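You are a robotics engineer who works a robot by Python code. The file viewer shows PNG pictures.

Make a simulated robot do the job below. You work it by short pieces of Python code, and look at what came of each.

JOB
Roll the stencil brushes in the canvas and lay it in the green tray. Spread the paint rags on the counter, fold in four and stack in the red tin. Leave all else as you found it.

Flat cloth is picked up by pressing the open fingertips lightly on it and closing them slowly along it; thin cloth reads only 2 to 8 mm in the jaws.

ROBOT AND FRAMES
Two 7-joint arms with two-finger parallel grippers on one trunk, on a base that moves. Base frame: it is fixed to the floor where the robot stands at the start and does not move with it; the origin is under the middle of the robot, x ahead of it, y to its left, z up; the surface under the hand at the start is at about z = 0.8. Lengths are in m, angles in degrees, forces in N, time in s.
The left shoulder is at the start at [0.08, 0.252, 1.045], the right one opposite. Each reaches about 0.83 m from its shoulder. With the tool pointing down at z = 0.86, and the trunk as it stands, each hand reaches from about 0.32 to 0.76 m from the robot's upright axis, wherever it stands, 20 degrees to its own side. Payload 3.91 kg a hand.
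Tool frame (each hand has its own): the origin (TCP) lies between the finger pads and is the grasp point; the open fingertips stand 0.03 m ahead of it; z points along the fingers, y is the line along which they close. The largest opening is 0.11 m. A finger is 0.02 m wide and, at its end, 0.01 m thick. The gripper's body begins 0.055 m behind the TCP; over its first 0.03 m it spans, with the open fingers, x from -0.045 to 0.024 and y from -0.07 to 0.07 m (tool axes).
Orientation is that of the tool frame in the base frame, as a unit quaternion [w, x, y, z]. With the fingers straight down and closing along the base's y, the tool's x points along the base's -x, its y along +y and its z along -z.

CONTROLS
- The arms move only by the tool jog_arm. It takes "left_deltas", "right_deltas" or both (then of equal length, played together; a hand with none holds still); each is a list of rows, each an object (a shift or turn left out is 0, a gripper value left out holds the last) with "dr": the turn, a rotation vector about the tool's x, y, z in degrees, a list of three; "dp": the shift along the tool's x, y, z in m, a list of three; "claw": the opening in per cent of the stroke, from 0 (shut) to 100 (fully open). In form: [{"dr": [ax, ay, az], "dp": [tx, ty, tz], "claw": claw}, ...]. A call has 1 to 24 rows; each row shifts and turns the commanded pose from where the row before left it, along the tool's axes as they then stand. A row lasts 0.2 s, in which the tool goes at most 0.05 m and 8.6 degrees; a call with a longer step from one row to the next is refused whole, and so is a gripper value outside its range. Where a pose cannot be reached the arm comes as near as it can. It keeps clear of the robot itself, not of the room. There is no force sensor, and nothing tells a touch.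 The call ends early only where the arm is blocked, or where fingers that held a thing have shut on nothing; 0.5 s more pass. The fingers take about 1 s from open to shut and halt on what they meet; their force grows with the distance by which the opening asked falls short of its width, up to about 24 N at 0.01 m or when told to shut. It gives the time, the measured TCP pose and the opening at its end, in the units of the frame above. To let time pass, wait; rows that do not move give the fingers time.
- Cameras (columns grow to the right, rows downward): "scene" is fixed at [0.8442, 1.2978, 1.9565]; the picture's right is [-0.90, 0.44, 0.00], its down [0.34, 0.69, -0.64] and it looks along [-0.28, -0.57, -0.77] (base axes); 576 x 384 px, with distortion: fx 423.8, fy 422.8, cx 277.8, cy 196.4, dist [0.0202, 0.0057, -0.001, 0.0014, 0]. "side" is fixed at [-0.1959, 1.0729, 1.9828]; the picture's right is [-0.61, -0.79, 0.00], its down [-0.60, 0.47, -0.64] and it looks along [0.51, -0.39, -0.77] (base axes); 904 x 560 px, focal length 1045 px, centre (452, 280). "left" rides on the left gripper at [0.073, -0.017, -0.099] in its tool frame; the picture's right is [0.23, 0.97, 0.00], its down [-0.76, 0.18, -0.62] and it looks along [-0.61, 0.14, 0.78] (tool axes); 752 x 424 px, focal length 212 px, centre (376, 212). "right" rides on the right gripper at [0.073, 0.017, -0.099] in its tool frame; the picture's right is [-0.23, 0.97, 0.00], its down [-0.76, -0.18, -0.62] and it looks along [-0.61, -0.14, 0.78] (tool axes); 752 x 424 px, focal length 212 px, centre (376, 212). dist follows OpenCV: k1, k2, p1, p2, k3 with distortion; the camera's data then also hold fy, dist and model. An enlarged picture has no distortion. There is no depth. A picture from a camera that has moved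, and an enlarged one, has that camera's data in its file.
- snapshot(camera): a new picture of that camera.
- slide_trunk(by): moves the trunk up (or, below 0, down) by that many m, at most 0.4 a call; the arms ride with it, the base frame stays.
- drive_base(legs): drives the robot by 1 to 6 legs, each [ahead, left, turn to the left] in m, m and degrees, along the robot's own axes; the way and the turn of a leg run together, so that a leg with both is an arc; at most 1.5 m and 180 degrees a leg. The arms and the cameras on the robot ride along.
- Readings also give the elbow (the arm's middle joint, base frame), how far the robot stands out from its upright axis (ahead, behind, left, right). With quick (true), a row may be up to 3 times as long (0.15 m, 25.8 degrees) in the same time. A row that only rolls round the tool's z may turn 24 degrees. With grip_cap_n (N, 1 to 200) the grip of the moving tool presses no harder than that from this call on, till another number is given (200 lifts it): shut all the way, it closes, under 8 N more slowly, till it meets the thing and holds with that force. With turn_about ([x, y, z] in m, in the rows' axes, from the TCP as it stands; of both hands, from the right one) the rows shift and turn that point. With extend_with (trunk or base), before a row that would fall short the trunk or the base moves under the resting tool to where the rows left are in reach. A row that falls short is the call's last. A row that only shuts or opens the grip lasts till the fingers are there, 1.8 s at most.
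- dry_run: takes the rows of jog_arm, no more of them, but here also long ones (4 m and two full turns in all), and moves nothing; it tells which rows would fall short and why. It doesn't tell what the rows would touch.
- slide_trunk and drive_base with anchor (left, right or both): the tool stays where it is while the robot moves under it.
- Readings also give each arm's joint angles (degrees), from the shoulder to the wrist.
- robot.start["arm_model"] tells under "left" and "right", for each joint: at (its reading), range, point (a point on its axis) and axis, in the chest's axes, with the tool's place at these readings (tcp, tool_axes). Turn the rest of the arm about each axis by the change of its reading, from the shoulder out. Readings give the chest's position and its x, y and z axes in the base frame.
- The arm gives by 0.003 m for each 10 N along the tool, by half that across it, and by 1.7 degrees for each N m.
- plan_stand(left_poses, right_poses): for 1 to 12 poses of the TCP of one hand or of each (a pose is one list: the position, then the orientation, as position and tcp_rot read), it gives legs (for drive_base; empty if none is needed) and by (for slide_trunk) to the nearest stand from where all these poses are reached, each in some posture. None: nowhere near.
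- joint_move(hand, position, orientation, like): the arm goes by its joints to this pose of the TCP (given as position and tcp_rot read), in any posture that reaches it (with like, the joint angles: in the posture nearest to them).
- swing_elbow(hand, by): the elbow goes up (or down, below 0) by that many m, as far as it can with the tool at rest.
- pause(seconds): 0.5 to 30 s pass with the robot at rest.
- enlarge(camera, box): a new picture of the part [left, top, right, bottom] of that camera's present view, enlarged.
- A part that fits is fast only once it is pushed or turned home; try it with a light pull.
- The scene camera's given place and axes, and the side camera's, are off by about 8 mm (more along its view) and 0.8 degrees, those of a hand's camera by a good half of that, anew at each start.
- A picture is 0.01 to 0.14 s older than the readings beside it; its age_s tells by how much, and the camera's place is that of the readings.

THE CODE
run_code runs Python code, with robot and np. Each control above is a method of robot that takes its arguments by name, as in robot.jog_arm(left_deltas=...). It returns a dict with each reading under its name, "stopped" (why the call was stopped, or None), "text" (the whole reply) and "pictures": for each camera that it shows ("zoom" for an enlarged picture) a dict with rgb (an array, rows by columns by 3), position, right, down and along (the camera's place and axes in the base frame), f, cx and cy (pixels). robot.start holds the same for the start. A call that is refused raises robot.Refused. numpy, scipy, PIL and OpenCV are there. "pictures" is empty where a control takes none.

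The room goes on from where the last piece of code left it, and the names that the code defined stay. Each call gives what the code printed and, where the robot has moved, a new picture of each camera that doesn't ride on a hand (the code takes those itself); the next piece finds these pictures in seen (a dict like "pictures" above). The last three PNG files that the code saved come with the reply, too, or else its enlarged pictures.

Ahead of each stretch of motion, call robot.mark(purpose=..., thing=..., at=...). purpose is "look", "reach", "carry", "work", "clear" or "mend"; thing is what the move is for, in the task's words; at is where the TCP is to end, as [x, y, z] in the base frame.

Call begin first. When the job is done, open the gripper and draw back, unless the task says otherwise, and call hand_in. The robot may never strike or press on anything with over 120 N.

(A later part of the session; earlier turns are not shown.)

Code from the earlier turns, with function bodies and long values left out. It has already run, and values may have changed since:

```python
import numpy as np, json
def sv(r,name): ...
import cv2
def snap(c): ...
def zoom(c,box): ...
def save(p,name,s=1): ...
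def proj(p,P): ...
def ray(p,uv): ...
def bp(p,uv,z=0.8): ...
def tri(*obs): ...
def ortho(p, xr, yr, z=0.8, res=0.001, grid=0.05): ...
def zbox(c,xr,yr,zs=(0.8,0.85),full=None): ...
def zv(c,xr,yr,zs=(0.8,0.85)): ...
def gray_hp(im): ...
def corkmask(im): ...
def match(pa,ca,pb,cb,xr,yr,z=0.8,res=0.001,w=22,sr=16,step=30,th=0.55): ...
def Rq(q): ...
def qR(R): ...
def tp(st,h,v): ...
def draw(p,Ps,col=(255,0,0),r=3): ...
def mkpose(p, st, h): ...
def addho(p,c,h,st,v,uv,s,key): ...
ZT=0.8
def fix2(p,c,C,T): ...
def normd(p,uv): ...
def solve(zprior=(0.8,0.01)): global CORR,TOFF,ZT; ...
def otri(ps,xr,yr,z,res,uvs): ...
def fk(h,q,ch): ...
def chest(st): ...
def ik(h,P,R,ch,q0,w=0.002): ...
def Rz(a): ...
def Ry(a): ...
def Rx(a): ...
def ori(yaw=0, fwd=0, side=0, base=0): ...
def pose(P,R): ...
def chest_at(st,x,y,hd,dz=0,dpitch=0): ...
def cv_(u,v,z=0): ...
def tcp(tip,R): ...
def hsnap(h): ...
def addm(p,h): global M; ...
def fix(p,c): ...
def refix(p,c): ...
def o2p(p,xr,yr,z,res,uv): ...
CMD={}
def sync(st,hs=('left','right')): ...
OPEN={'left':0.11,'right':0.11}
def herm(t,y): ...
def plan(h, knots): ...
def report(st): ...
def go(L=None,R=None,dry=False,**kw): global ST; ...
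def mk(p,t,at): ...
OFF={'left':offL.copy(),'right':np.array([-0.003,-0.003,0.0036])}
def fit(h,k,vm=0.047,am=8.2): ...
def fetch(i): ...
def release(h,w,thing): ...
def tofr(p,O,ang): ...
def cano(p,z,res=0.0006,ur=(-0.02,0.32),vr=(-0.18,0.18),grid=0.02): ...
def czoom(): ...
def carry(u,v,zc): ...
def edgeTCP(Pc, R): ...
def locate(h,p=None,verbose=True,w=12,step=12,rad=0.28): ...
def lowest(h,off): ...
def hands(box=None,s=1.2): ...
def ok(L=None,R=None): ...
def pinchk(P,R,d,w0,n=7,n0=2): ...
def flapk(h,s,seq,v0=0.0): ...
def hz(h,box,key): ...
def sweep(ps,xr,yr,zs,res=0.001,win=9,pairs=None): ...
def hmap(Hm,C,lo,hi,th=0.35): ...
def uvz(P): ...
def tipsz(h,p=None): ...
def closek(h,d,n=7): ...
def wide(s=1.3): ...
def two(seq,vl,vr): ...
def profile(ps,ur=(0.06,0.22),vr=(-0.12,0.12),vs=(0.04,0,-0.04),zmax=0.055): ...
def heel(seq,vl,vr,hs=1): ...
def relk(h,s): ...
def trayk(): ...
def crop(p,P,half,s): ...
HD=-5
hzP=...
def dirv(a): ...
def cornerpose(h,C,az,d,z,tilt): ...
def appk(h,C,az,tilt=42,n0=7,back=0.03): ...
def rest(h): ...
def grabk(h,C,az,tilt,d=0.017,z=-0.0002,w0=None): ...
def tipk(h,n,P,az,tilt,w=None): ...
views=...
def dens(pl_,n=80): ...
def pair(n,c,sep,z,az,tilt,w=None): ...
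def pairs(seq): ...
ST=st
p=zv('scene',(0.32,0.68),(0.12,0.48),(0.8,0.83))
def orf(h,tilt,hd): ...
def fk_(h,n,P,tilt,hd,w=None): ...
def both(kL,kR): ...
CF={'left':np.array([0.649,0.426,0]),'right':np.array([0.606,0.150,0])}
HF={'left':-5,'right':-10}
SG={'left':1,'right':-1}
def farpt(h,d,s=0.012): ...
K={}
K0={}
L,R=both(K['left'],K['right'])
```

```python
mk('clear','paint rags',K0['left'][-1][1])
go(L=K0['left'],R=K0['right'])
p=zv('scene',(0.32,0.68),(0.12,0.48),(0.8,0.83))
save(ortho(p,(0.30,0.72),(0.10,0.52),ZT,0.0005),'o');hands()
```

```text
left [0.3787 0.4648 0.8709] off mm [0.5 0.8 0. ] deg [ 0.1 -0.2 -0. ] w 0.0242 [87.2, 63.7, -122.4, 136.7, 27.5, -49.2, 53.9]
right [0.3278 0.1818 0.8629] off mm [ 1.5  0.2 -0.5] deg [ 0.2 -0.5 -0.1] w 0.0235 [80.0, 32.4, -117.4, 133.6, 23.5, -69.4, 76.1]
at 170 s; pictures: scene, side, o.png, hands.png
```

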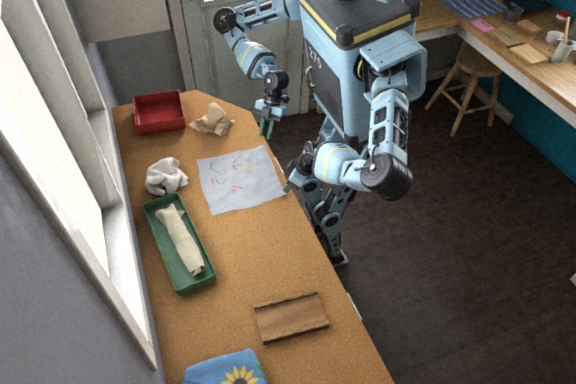

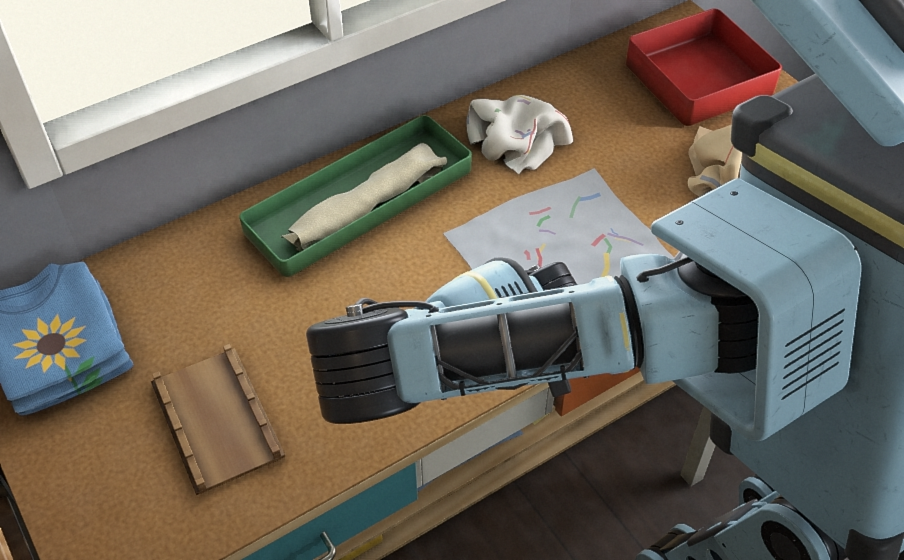

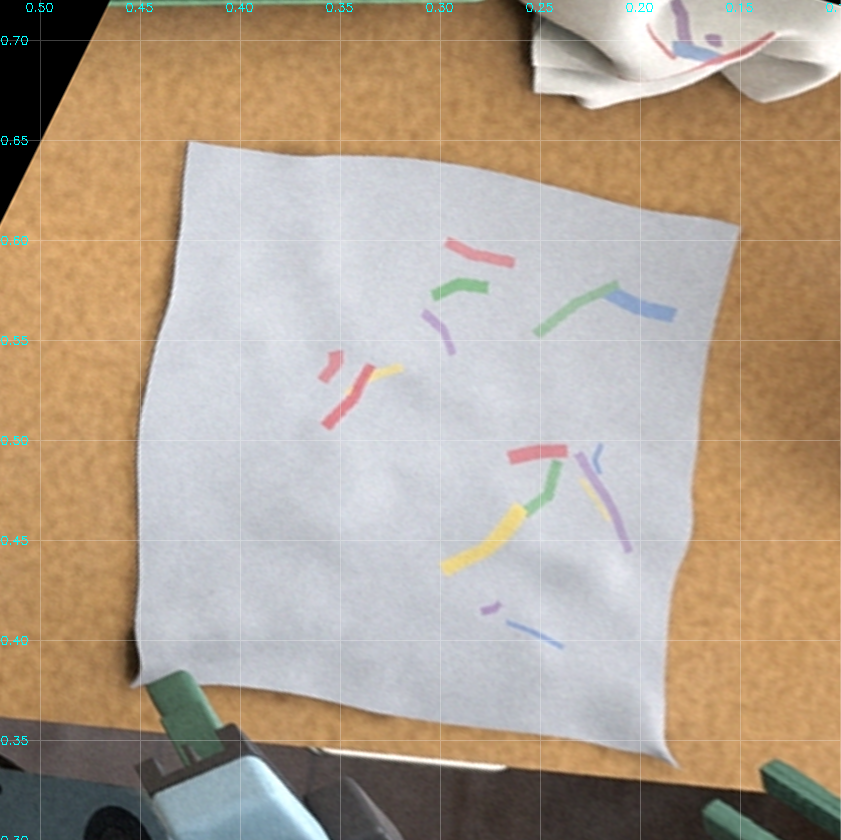

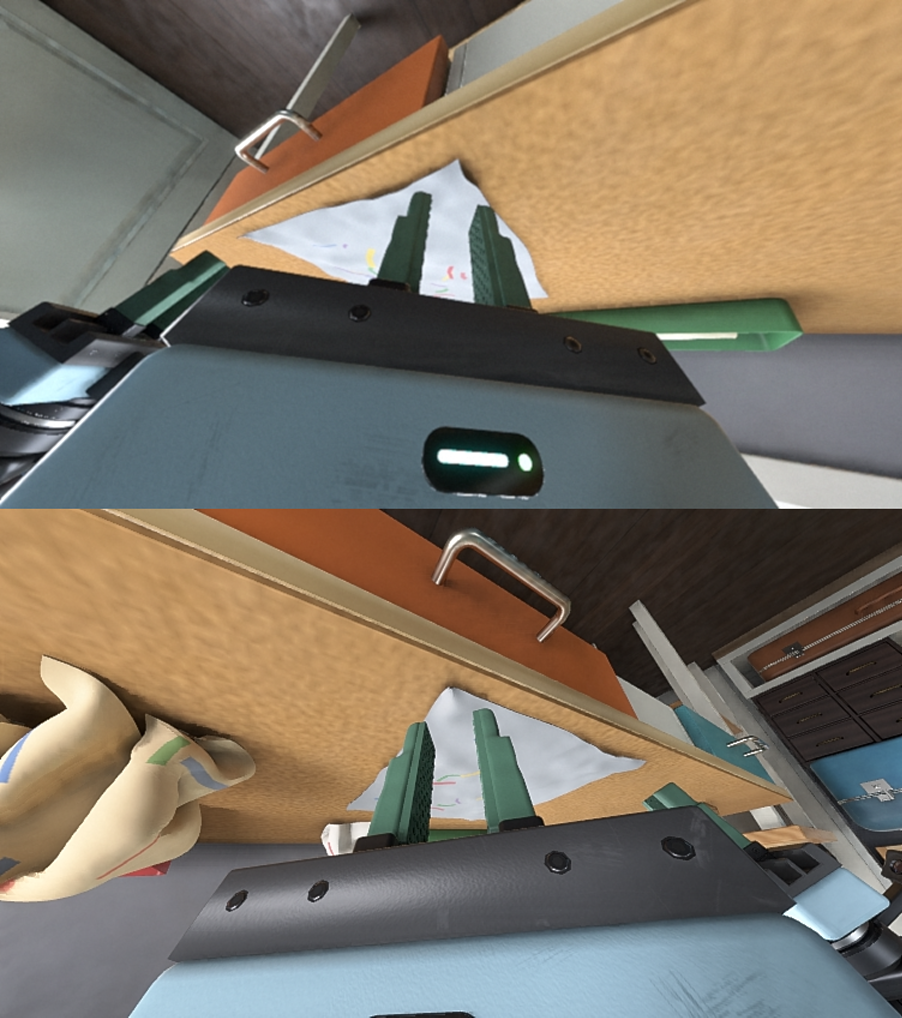

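```python
CN={'left':np.array([0.377,0.454,0]),'right':np.array([0.340,0.184,0])}
L,R=both(K['left'][3:],K['right'][3:])
mk('reach','paint rags',L[-1][1])
go(L=L,R=R)
pl,ol=tipsz('left');pr,or_=tipsz('right')
save(np.hstack([ortho(pl,(0.56,0.70),(0.36,0.50),ZT,0.00025,0.02),ortho(pr,(0.53,0.67),(0.08,0.22),ZT,0.00025,0.02)]),'o')
views((0.33,0.7),(0.1,0.5),(0.8,0.9))
```

```text
left [0.6327 0.4162 0.8535] off mm [0.7 0.6 1.8] deg [-0.1 -0.2  0.1] w 0.0242 [94.5, 22.4, -116.8, 65.7, 96.4, -60.3, -46.6]
right [0.592  0.1644 0.8457] off mm [ 0.6 -0.   1.5] deg [ 0.3 -0.4 -0.3] w 0.0235 [92.4, 7.1, -116.1, 60.2, 95.6, -61.6, -30.9]
left n 48 tip offset mm [-0.5  3.5 -2.3] rot [ 0.24  0.07 -0.63] sd [1.1 1.1 0.6] rms 0.19
left tip corner heights [[0.02, 0.02], [0.0201, 0.0201]]
right n 166 tip offset mm [-1.   2.8  6.3] rot [-0.11  0.29 -0.21] sd [0.1 0.4 0.3] rms 0.17
right tip corner heights [[0.0208, 0.0209], [0.0208, 0.0209]]
at 173 s; pictures: scene, side, o.png, g.png
```

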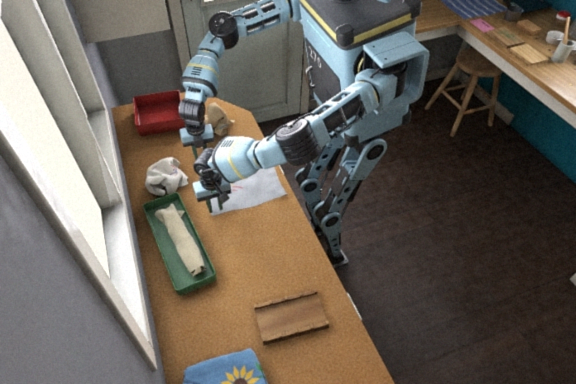

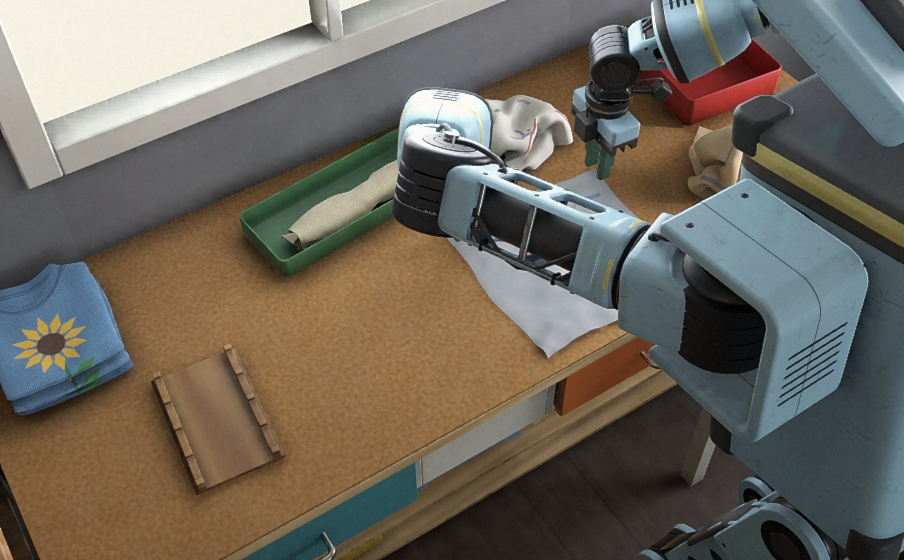

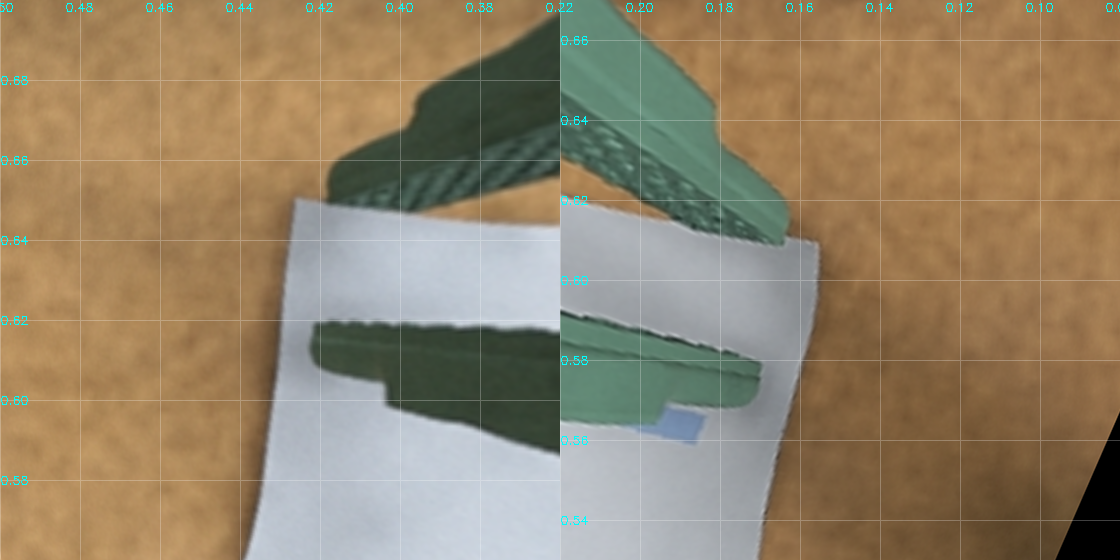

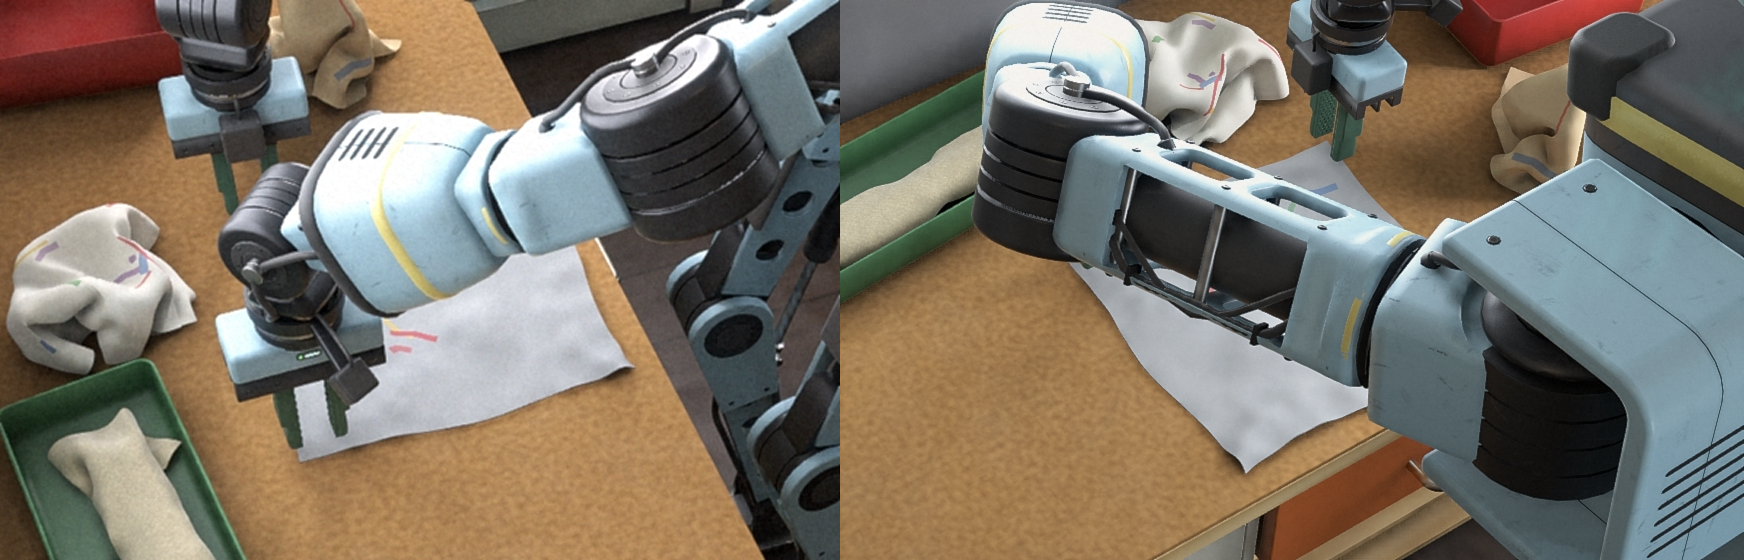

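```python
OFF['left']=ol.copy();OFF['right']=or_.copy()
CF['right']=np.array([0.608,0.153,0]);CF['left']=np.array([0.650,0.426,0])
K={}
for h in('left','right'):
    q=farpt(h,0.018,0.011);_,P,R,_=fk_(h,0,(q[0],q[1],-0.0013),0,HF[h])
    K[h]=[(2,P+[0,0,0.006],R,None)]+pinchk(P,R,-0.012*dirv(HF[h]),0.024,n=5,n0=2)
mk('reach','paint rags',K['left'][-2][1])
go(L=K['left'],R=K['right'])
pl=fix(hsnap('left'),'left');pr=fix(hsnap('right'),'right')
def tipzoom(half=70,s=1.0):
    ims=[]
    for h in('left','right'):
        p=hsnap(h);ims.append(hzP(h,p,tp(ST,h,(0,0,0.025)),half)['rgb'])
    save(np.hstack(ims),'tips',s)
tipzoom()
```

```text
left [0.6228 0.4137 0.8371] off mm [ 3.1 -0.4  4.9] deg [-0.1 -0.6  0.1] w 0.0 [93.5, 22.1, -118.7, 66.9, 95.6, -57.6, -44.8]
right [0.584  0.1659 0.8273] off mm [ 2.7 -0.4  3.7] deg [ 0.1 -0.8 -0.1] w 0.0084 [90.2, 6.9, -116.4, 60.4, 93.3, -59.9, -29.6]
at 175 s; pictures: scene, side, tips.png
```

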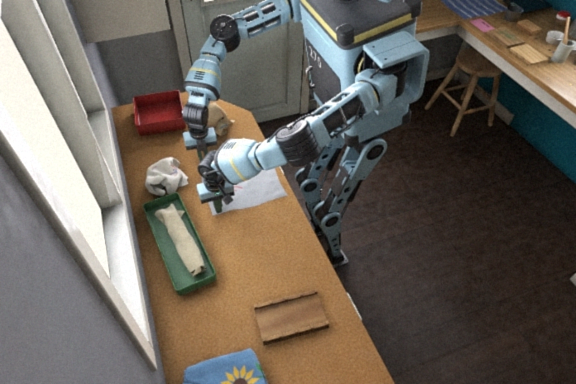

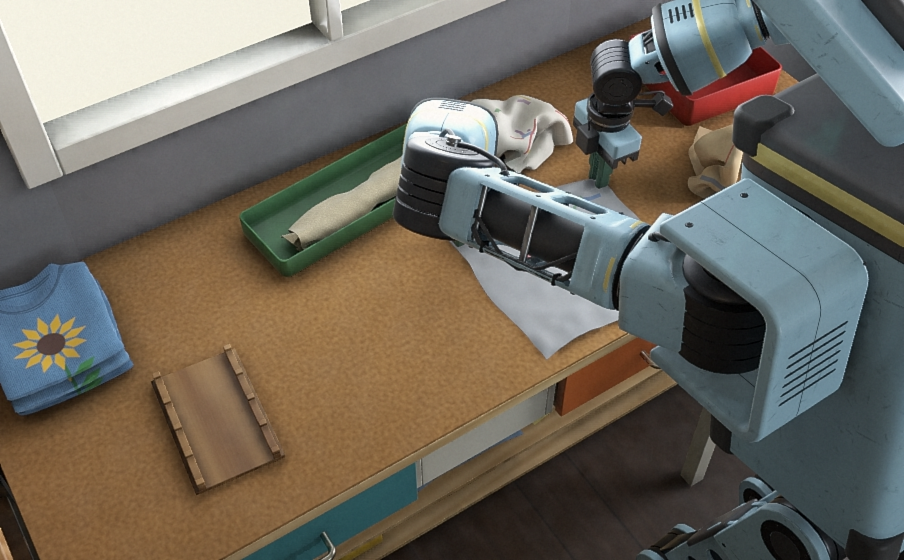

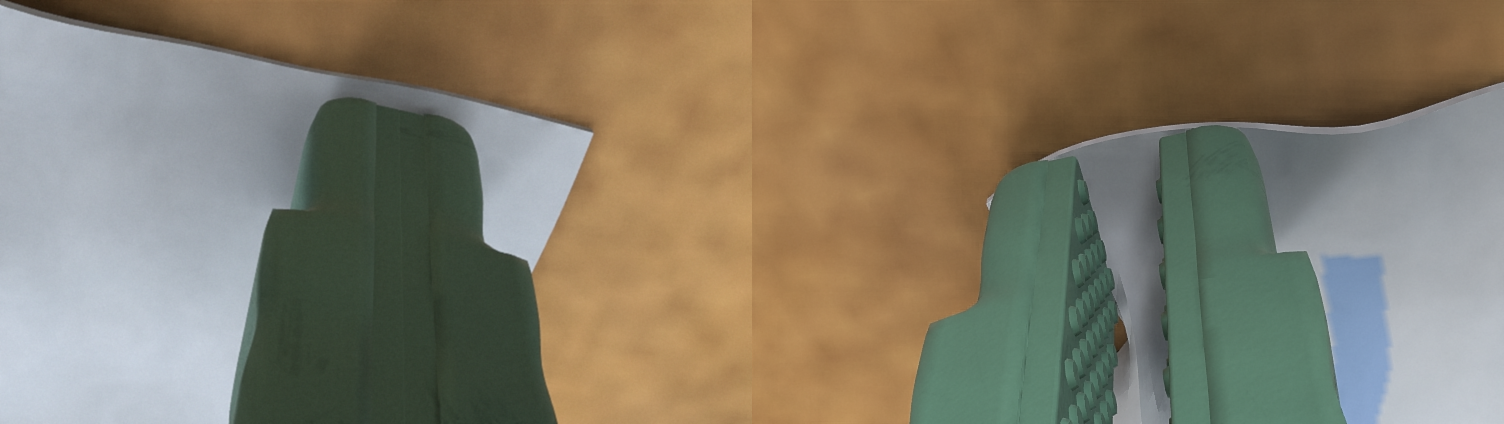

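```python
a=zv('side',(0.56,0.62),(0.13,0.20),(0.8,0.83));b=zv('scene',(0.59,0.66),(0.39,0.44),(0.8,0.83))
save(np.hstack([a['rgb'],cv2.resize(b['rgb'],(840,560),interpolation=cv2.INTER_CUBIC)]),'g')
pl,ol=tipsz('left');pr,or_=tipsz('right')
hands()
print(ST['chest position'],ST['chest axes'])
```

```text
left n 62 tip offset mm [-0.8  3.4 -2.8] rot [ 0.5  -0.17 -0.55] sd [0.9 0.6 0.7] rms 0.19
left tip corner heights [[0.0032, 0.003], [0.0032, 0.003]]
right n 146 tip offset mm [-0.7  3.   6.3] rot [-0.13  0.31 -0.25] sd [0.1 0.3 0.2] rms 0.17
right tip corner heights [[0.0025, 0.0025], [0.0024, 0.0024]]
[0.0663, 0.2746, 1.2484] [[0.9764, -0.0873, -0.1973], [0.0891, 0.996, 0.0002], [0.1965, -0.0177, 0.9803]]
at 175 s; pictures: g.png, hands.png
```

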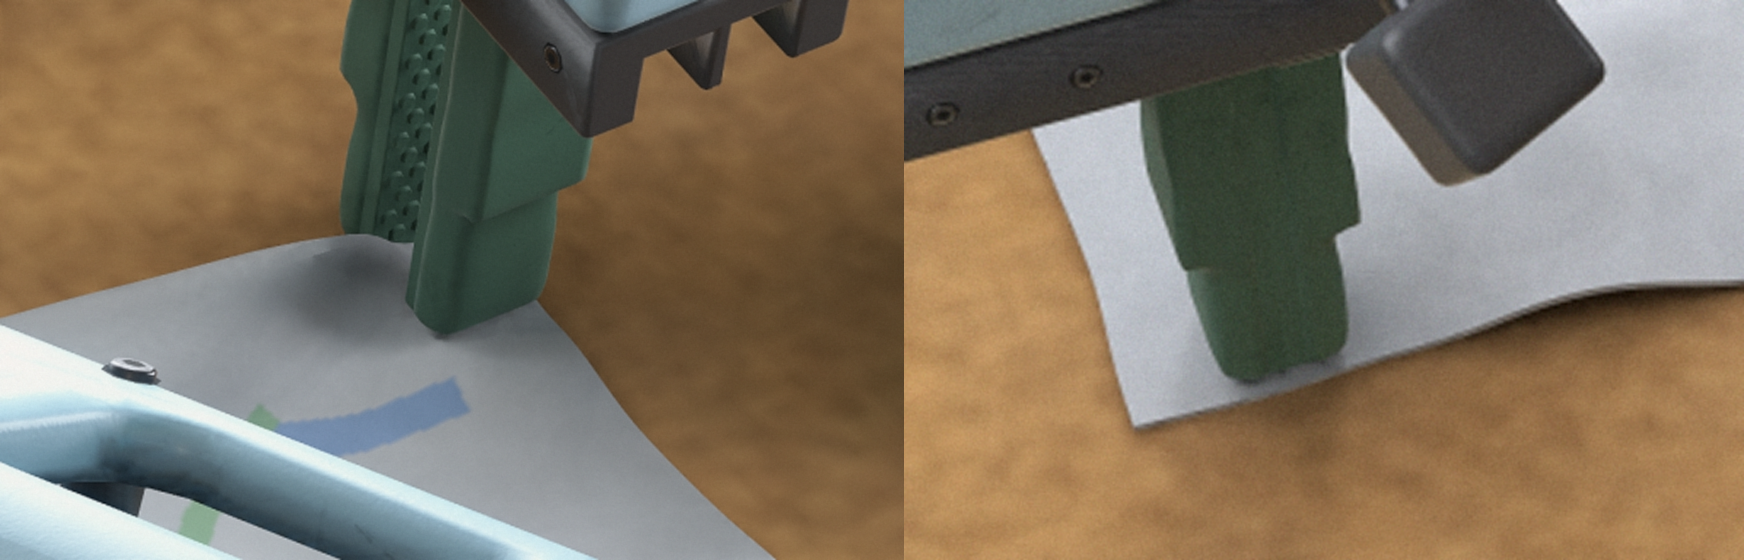

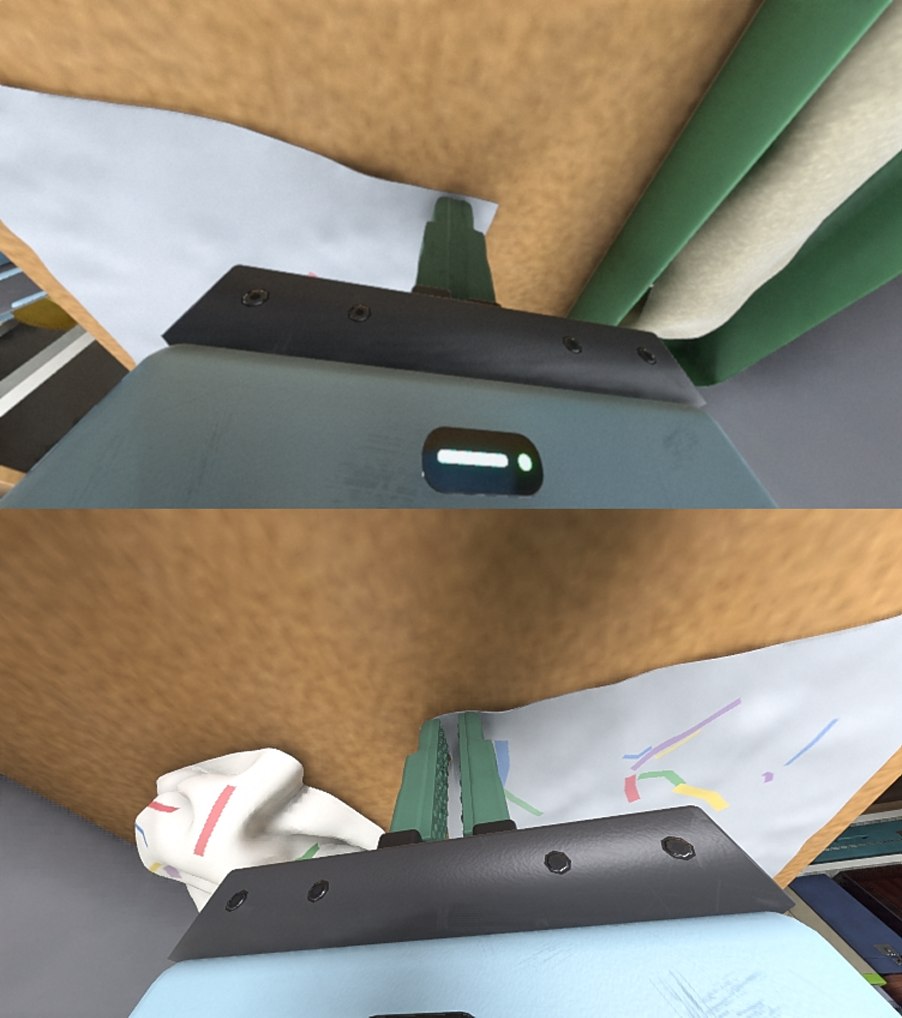

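```python
K={}
for h in('left','right'):
    q=farpt(h,0.029,0.011);_,P,R,_=fk_(h,0,(q[0],q[1],0.009),0,HF[h])
    K[h]=[(2,CMD[h][0]+[0,0,0.009],R,None),(3,P,R,0.042)]
# right: let go as it rises
K['right'][0]=(2,CMD['right'][0]+[0,0,0.009],CMD['right'][1],0.02)
mk('mend','paint rags',K['left'][-1][1])
go(L=K['left'],R=K['right'])
pl,ol=tipsz('left');pr,or_=tipsz('right')
save(np.hstack([ortho(pl,(0.56,0.70),(0.36,0.50),ZT+0.002,0.00025,0.02),ortho(pr,(0.53,0.67),(0.08,0.22),ZT+0.002,0.00025,0.02)]),'o')
```

```text
left [0.6218 0.4149 0.8439] off mm [1.1 0.9 1.4] deg [-0.  -0.5 -0.1] w 0.042 [94.4, 22.8, -118.5, 68.3, 95.4, -58.3, -44.2]
right [0.5835 0.1658 0.8352] off mm [ 1.2 -0.3  1.3] deg [-0.2 -0.5 -0.1] w 0.0425 [91.1, 7.4, -116.0, 61.6, 93.3, -61.0, -29.2]
left n 46 tip offset mm [-0.8  3.2 -2.3] rot [ 0.32 -0.12 -0.46] sd [1.  1.1 0.9] rms 0.25
left tip corner heights [[0.0103, 0.0101], [0.0107, 0.0106]]
right n 147 tip offset mm [-0.9  2.8  6.5] rot [-0.07  0.34 -0.21] sd [0.1 0.4 0.3] rms 0.17
right tip corner heights [[0.0106, 0.0106], [0.0105, 0.0104]]
at 177 s; pictures: scene, side, o.png
```

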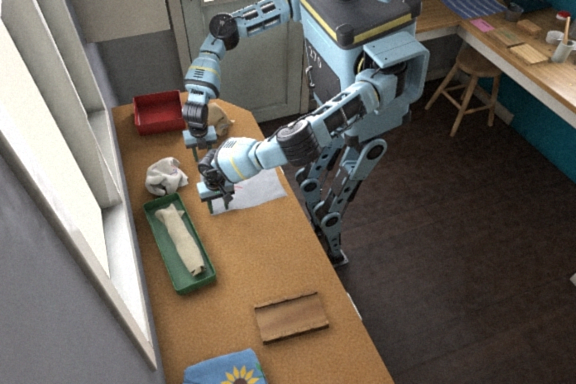

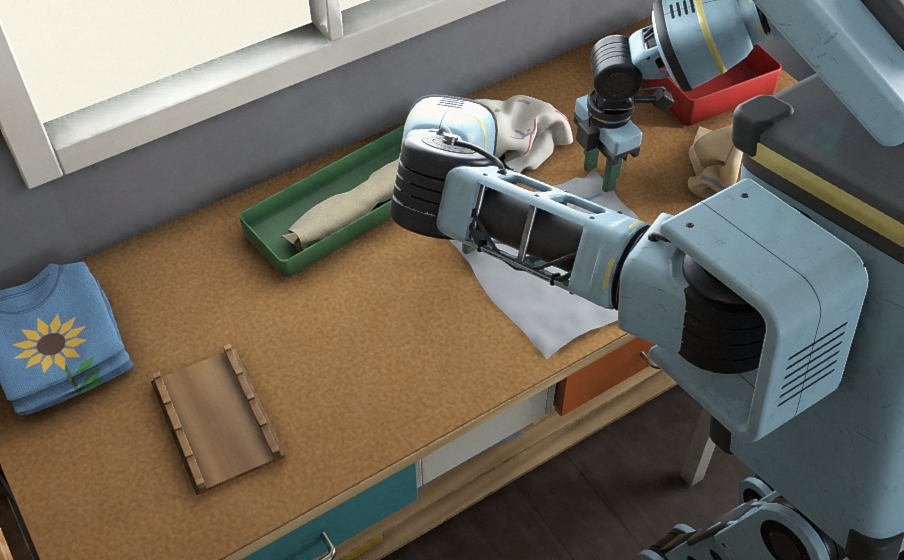

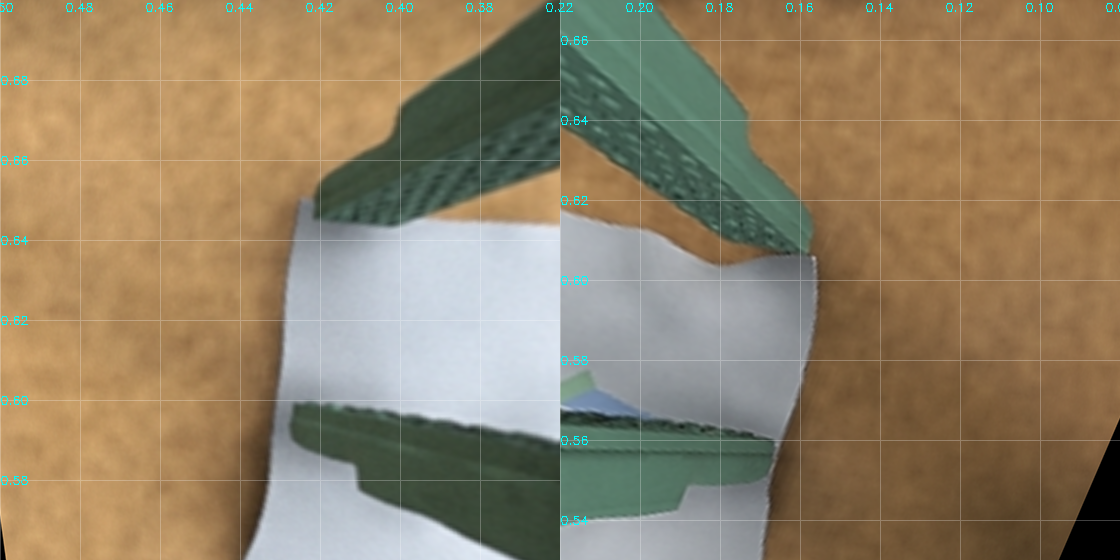

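```python
CF['right']=np.array([0.605,0.156,0]);CF['left']=np.array([0.649,0.425,0])
K={}
for h in('left','right'):
    q=farpt(h,0.030,0.012);_,P,R,_=fk_(h,0,(q[0],q[1],-0.0002),0,HF[h])
    K[h]=pinchk(P,R,-0.017*dirv(HF[h]),0.042,n=9,n0=3)
mk('reach','paint rags',K['left'][-2][1])
go(L=K['left'],R=K['right'])
tipzoom(90)
```

```text
left [0.6045 0.4141 0.8372] off mm [2.9 0.5 3.9] deg [ 0.1 -0.7 -0.2] w 0.0055 [94.4, 24.2, -119.2, 73.1, 92.5, -57.3, -40.1]
right [0.5638 0.1732 0.8274] off mm [ 2.  -0.   2.7] deg [ 0.1 -0.8  0. ] w 0.0057 [91.9, 8.1, -118.3, 67.1, 91.9, -58.4, -24.1]
at 180 s; pictures: scene, side, tips.png
```

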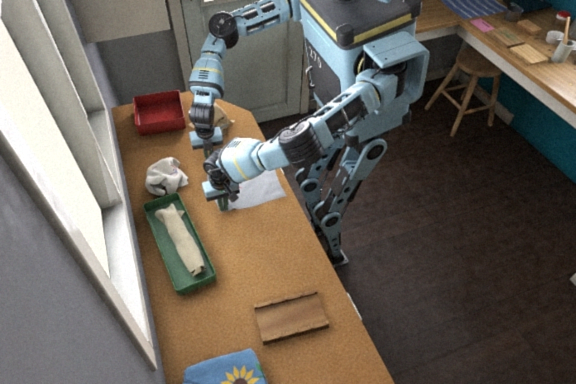

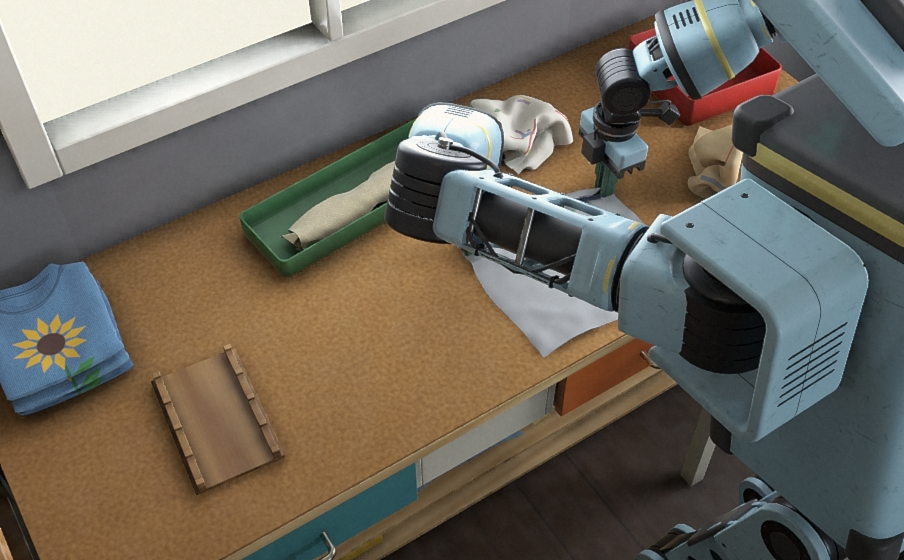

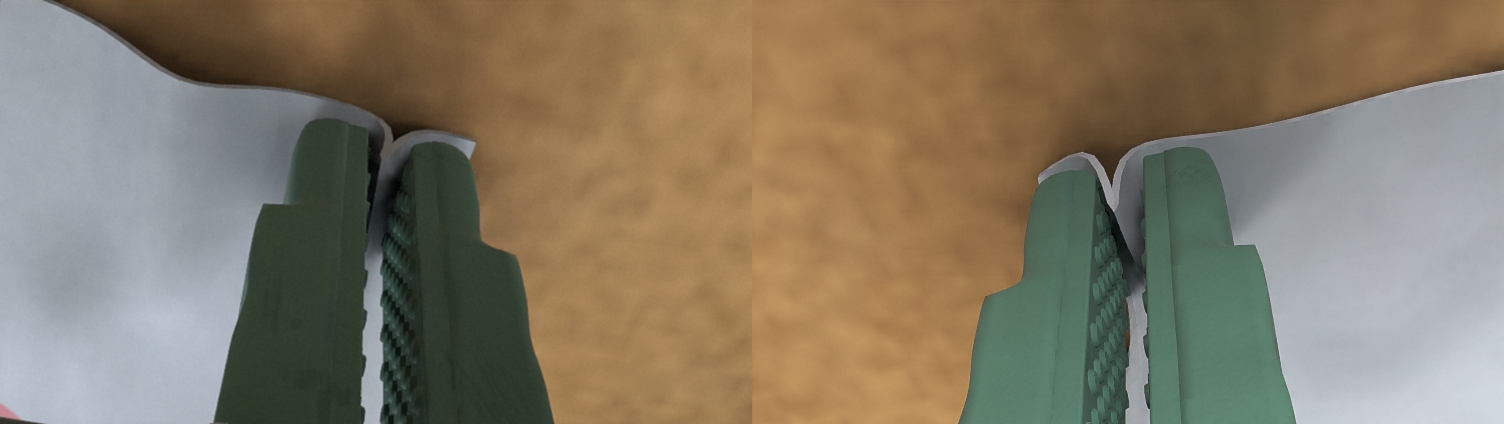

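```python
def truetip(h): return tp(ST,h,(0,0,0.03))+OFF[h]
def arck(h,A,B,hd0,hd1,prof):
    return [fk_(h,n,tuple((A+(B-A)*f)[:2])+(z,),t,hd0+(hd1-hd0)*f) for n,f,z,t in prof]
PROF=[(3,0.14,0.035,3),(3,0.47,0.074,18),(3,0.78,0.058,34),(4,1.0,0.020,45)]
A={h:truetip(h) for h in SG};HR=-7
B={h:CN[h]+0.046*dirv(HR)-SG[h]*0.012*dirv(HR+90) for h in SG}
print(A,B)
L,R=both(*[arck(h,A[h],B[h],HF[h],HR,PROF) for h in SG]);print([k[0] for k in L])
if ok(L,R):
    mk('work','paint rags',L[-1][1]);go(L=L,R=R)
    views((0.32,0.6),(0.14,0.48),(0.8,0.86));hands()
```

```text
{'left': array([0.60434356, 0.41770241, 0.80492952]), 'right': array([0.56325232, 0.17600072, 0.80370938])} {'left': array([0.42119469, 0.43648346, 0.        ]), 'right': array([0.38711956, 0.19030456, 0.        ])}
[3, 3, 3, 4]
left [0.4017 0.4363 0.8451] off mm [1.1 0.8 0.4] deg [-0.2 -0.1 -0. ] w 0.0024 [72.8, 45.5, -123.3, 131.9, -8.8, -83.5, 22.5]
right [0.3681 0.1905 0.8368] off mm [1.1 0.4 0.7] deg [ 0.  -0.4 -0.2] w 0.0026 [85.5, 4.9, -135.4, 120.3, 17.6, -96.7, 51.0]
at 183 s; pictures: scene, side, g.png, hands.png
```

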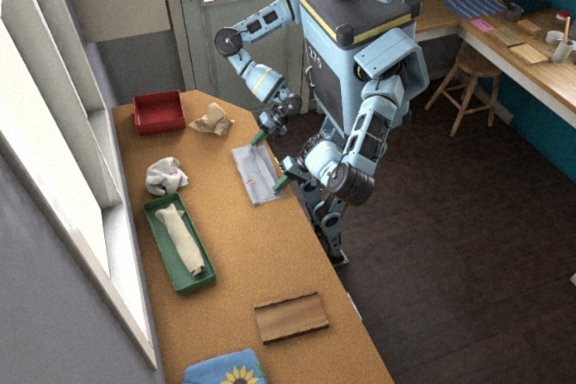

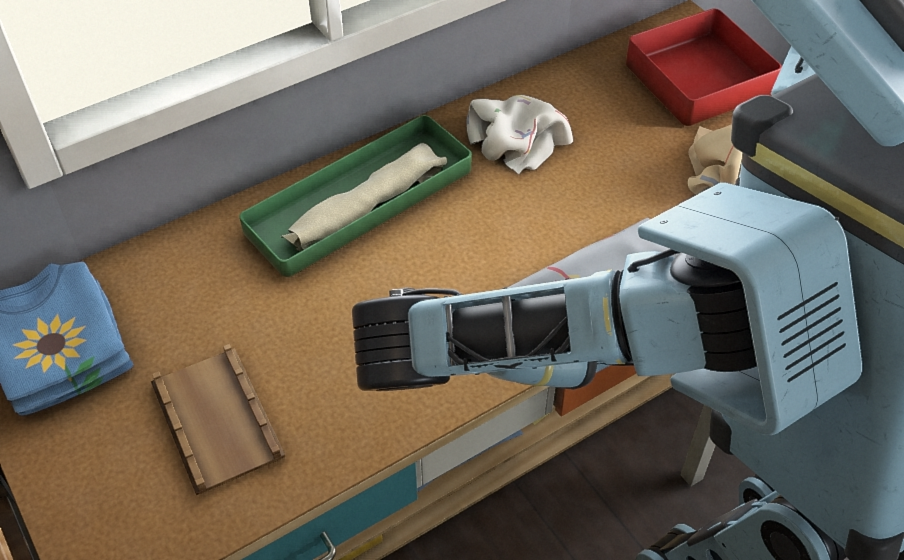

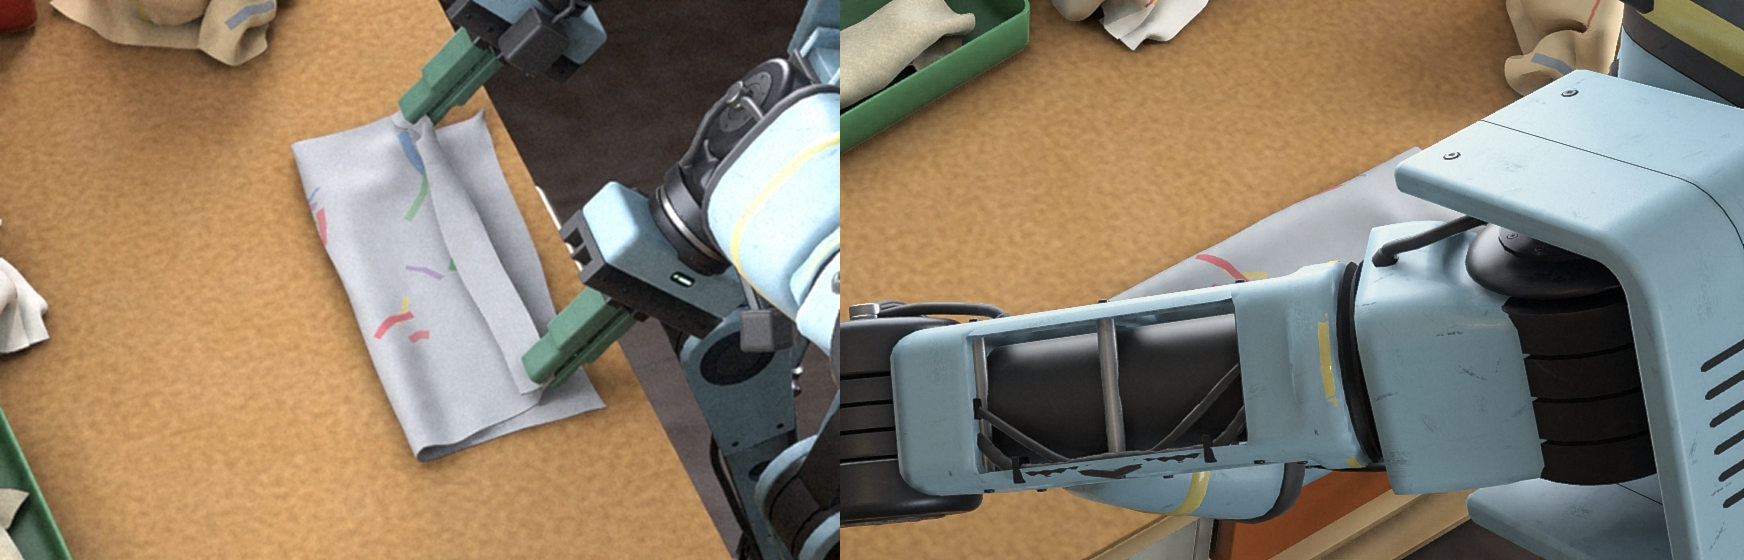

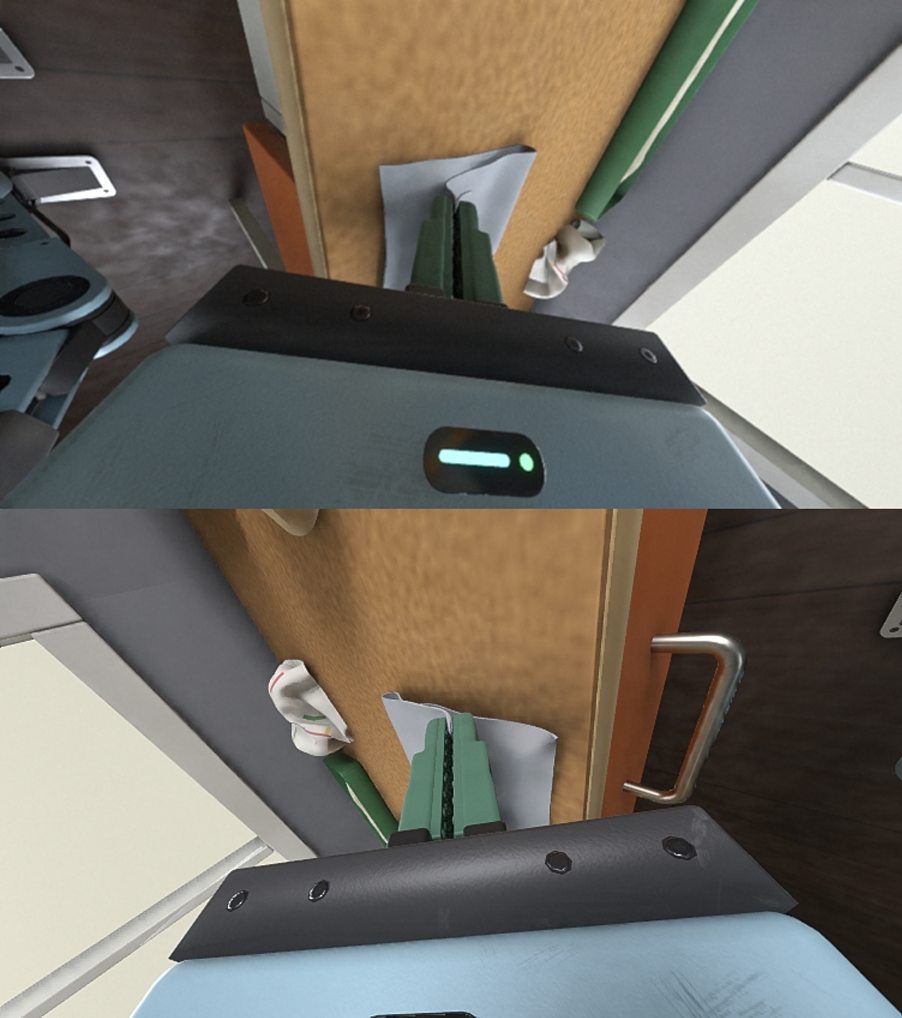

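```python
pl,ol=locate('left');pr,or_=locate('right')
a=hzP('left',pl,(0.44,0.445,ZT+0.005),110);b=hzP('right',pr,(0.40,0.18,ZT+0.005),110)
save(np.hstack([a['rgb'],b['rgb']]),'tips',1.2)
p=zv('scene',(0.32,0.55),(0.15,0.47),(0.8,0.83))
save(ortho(p,(0.30,0.56),(0.12,0.50),ZT+0.002,0.0004,0.02),'o')
```

```text
few matches 2
right n 410 tip offset mm [2.1 0.9 5.8] rot [-0.09 -0.32 -0.66] sd [0.2 0.2 0.2] rms 0.11
at 183 s; pictures: tips.png, o.png
```

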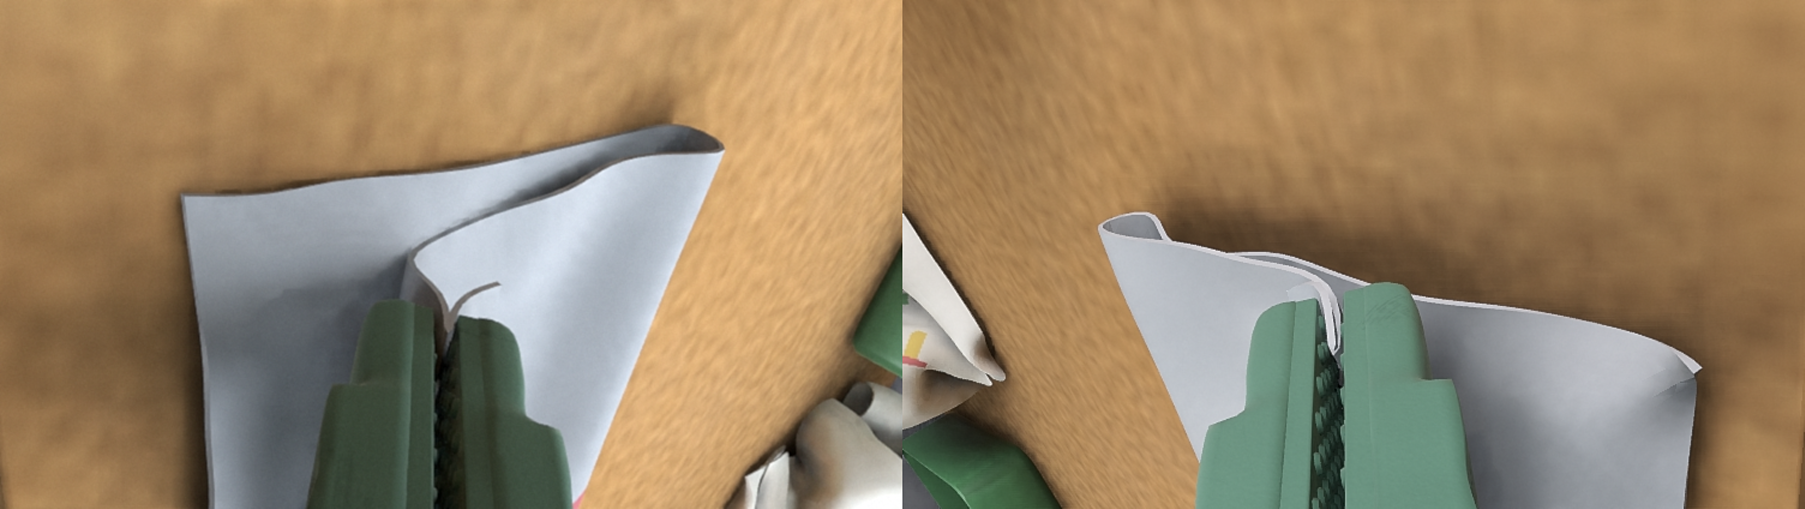

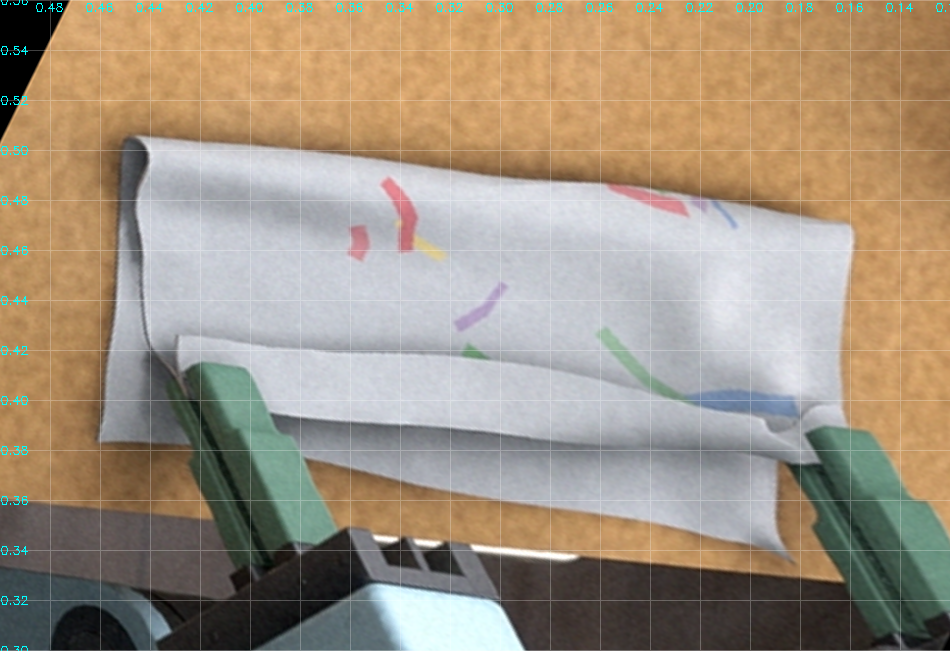

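```python
K={}
for h in SG:
    P,R=CMD[h];P=P+[0.004 if h=='left' else -0.001,0.006,0]
    K[h]=[(2,P,R,None),(3,P+[0,0,0.011],R,0.05),(1,None,None,None)]
mk('clear','paint rags',K['left'][1][1])
go(L=K['left'],R=K['right'])
views((0.32,0.6),(0.14,0.48),(0.8,0.86));tipzoom(130)
```

```text
left [0.4058 0.4424 0.8559] off mm [1.2 0.9 0.2] deg [ 0.2 -0.1 -0.1] w 0.0499 [74.3, 47.3, -122.9, 133.5, -7.7, -83.1, 21.0]
right [0.3671 0.1968 0.8473] off mm [1.1 0.7 0.2] deg [-0.1 -0.3 -0.1] w 0.0502 [86.1, 4.5, -133.8, 121.4, 19.0, -97.9, 50.2]
at 185 s; pictures: scene, side, g.png, tips.png
```

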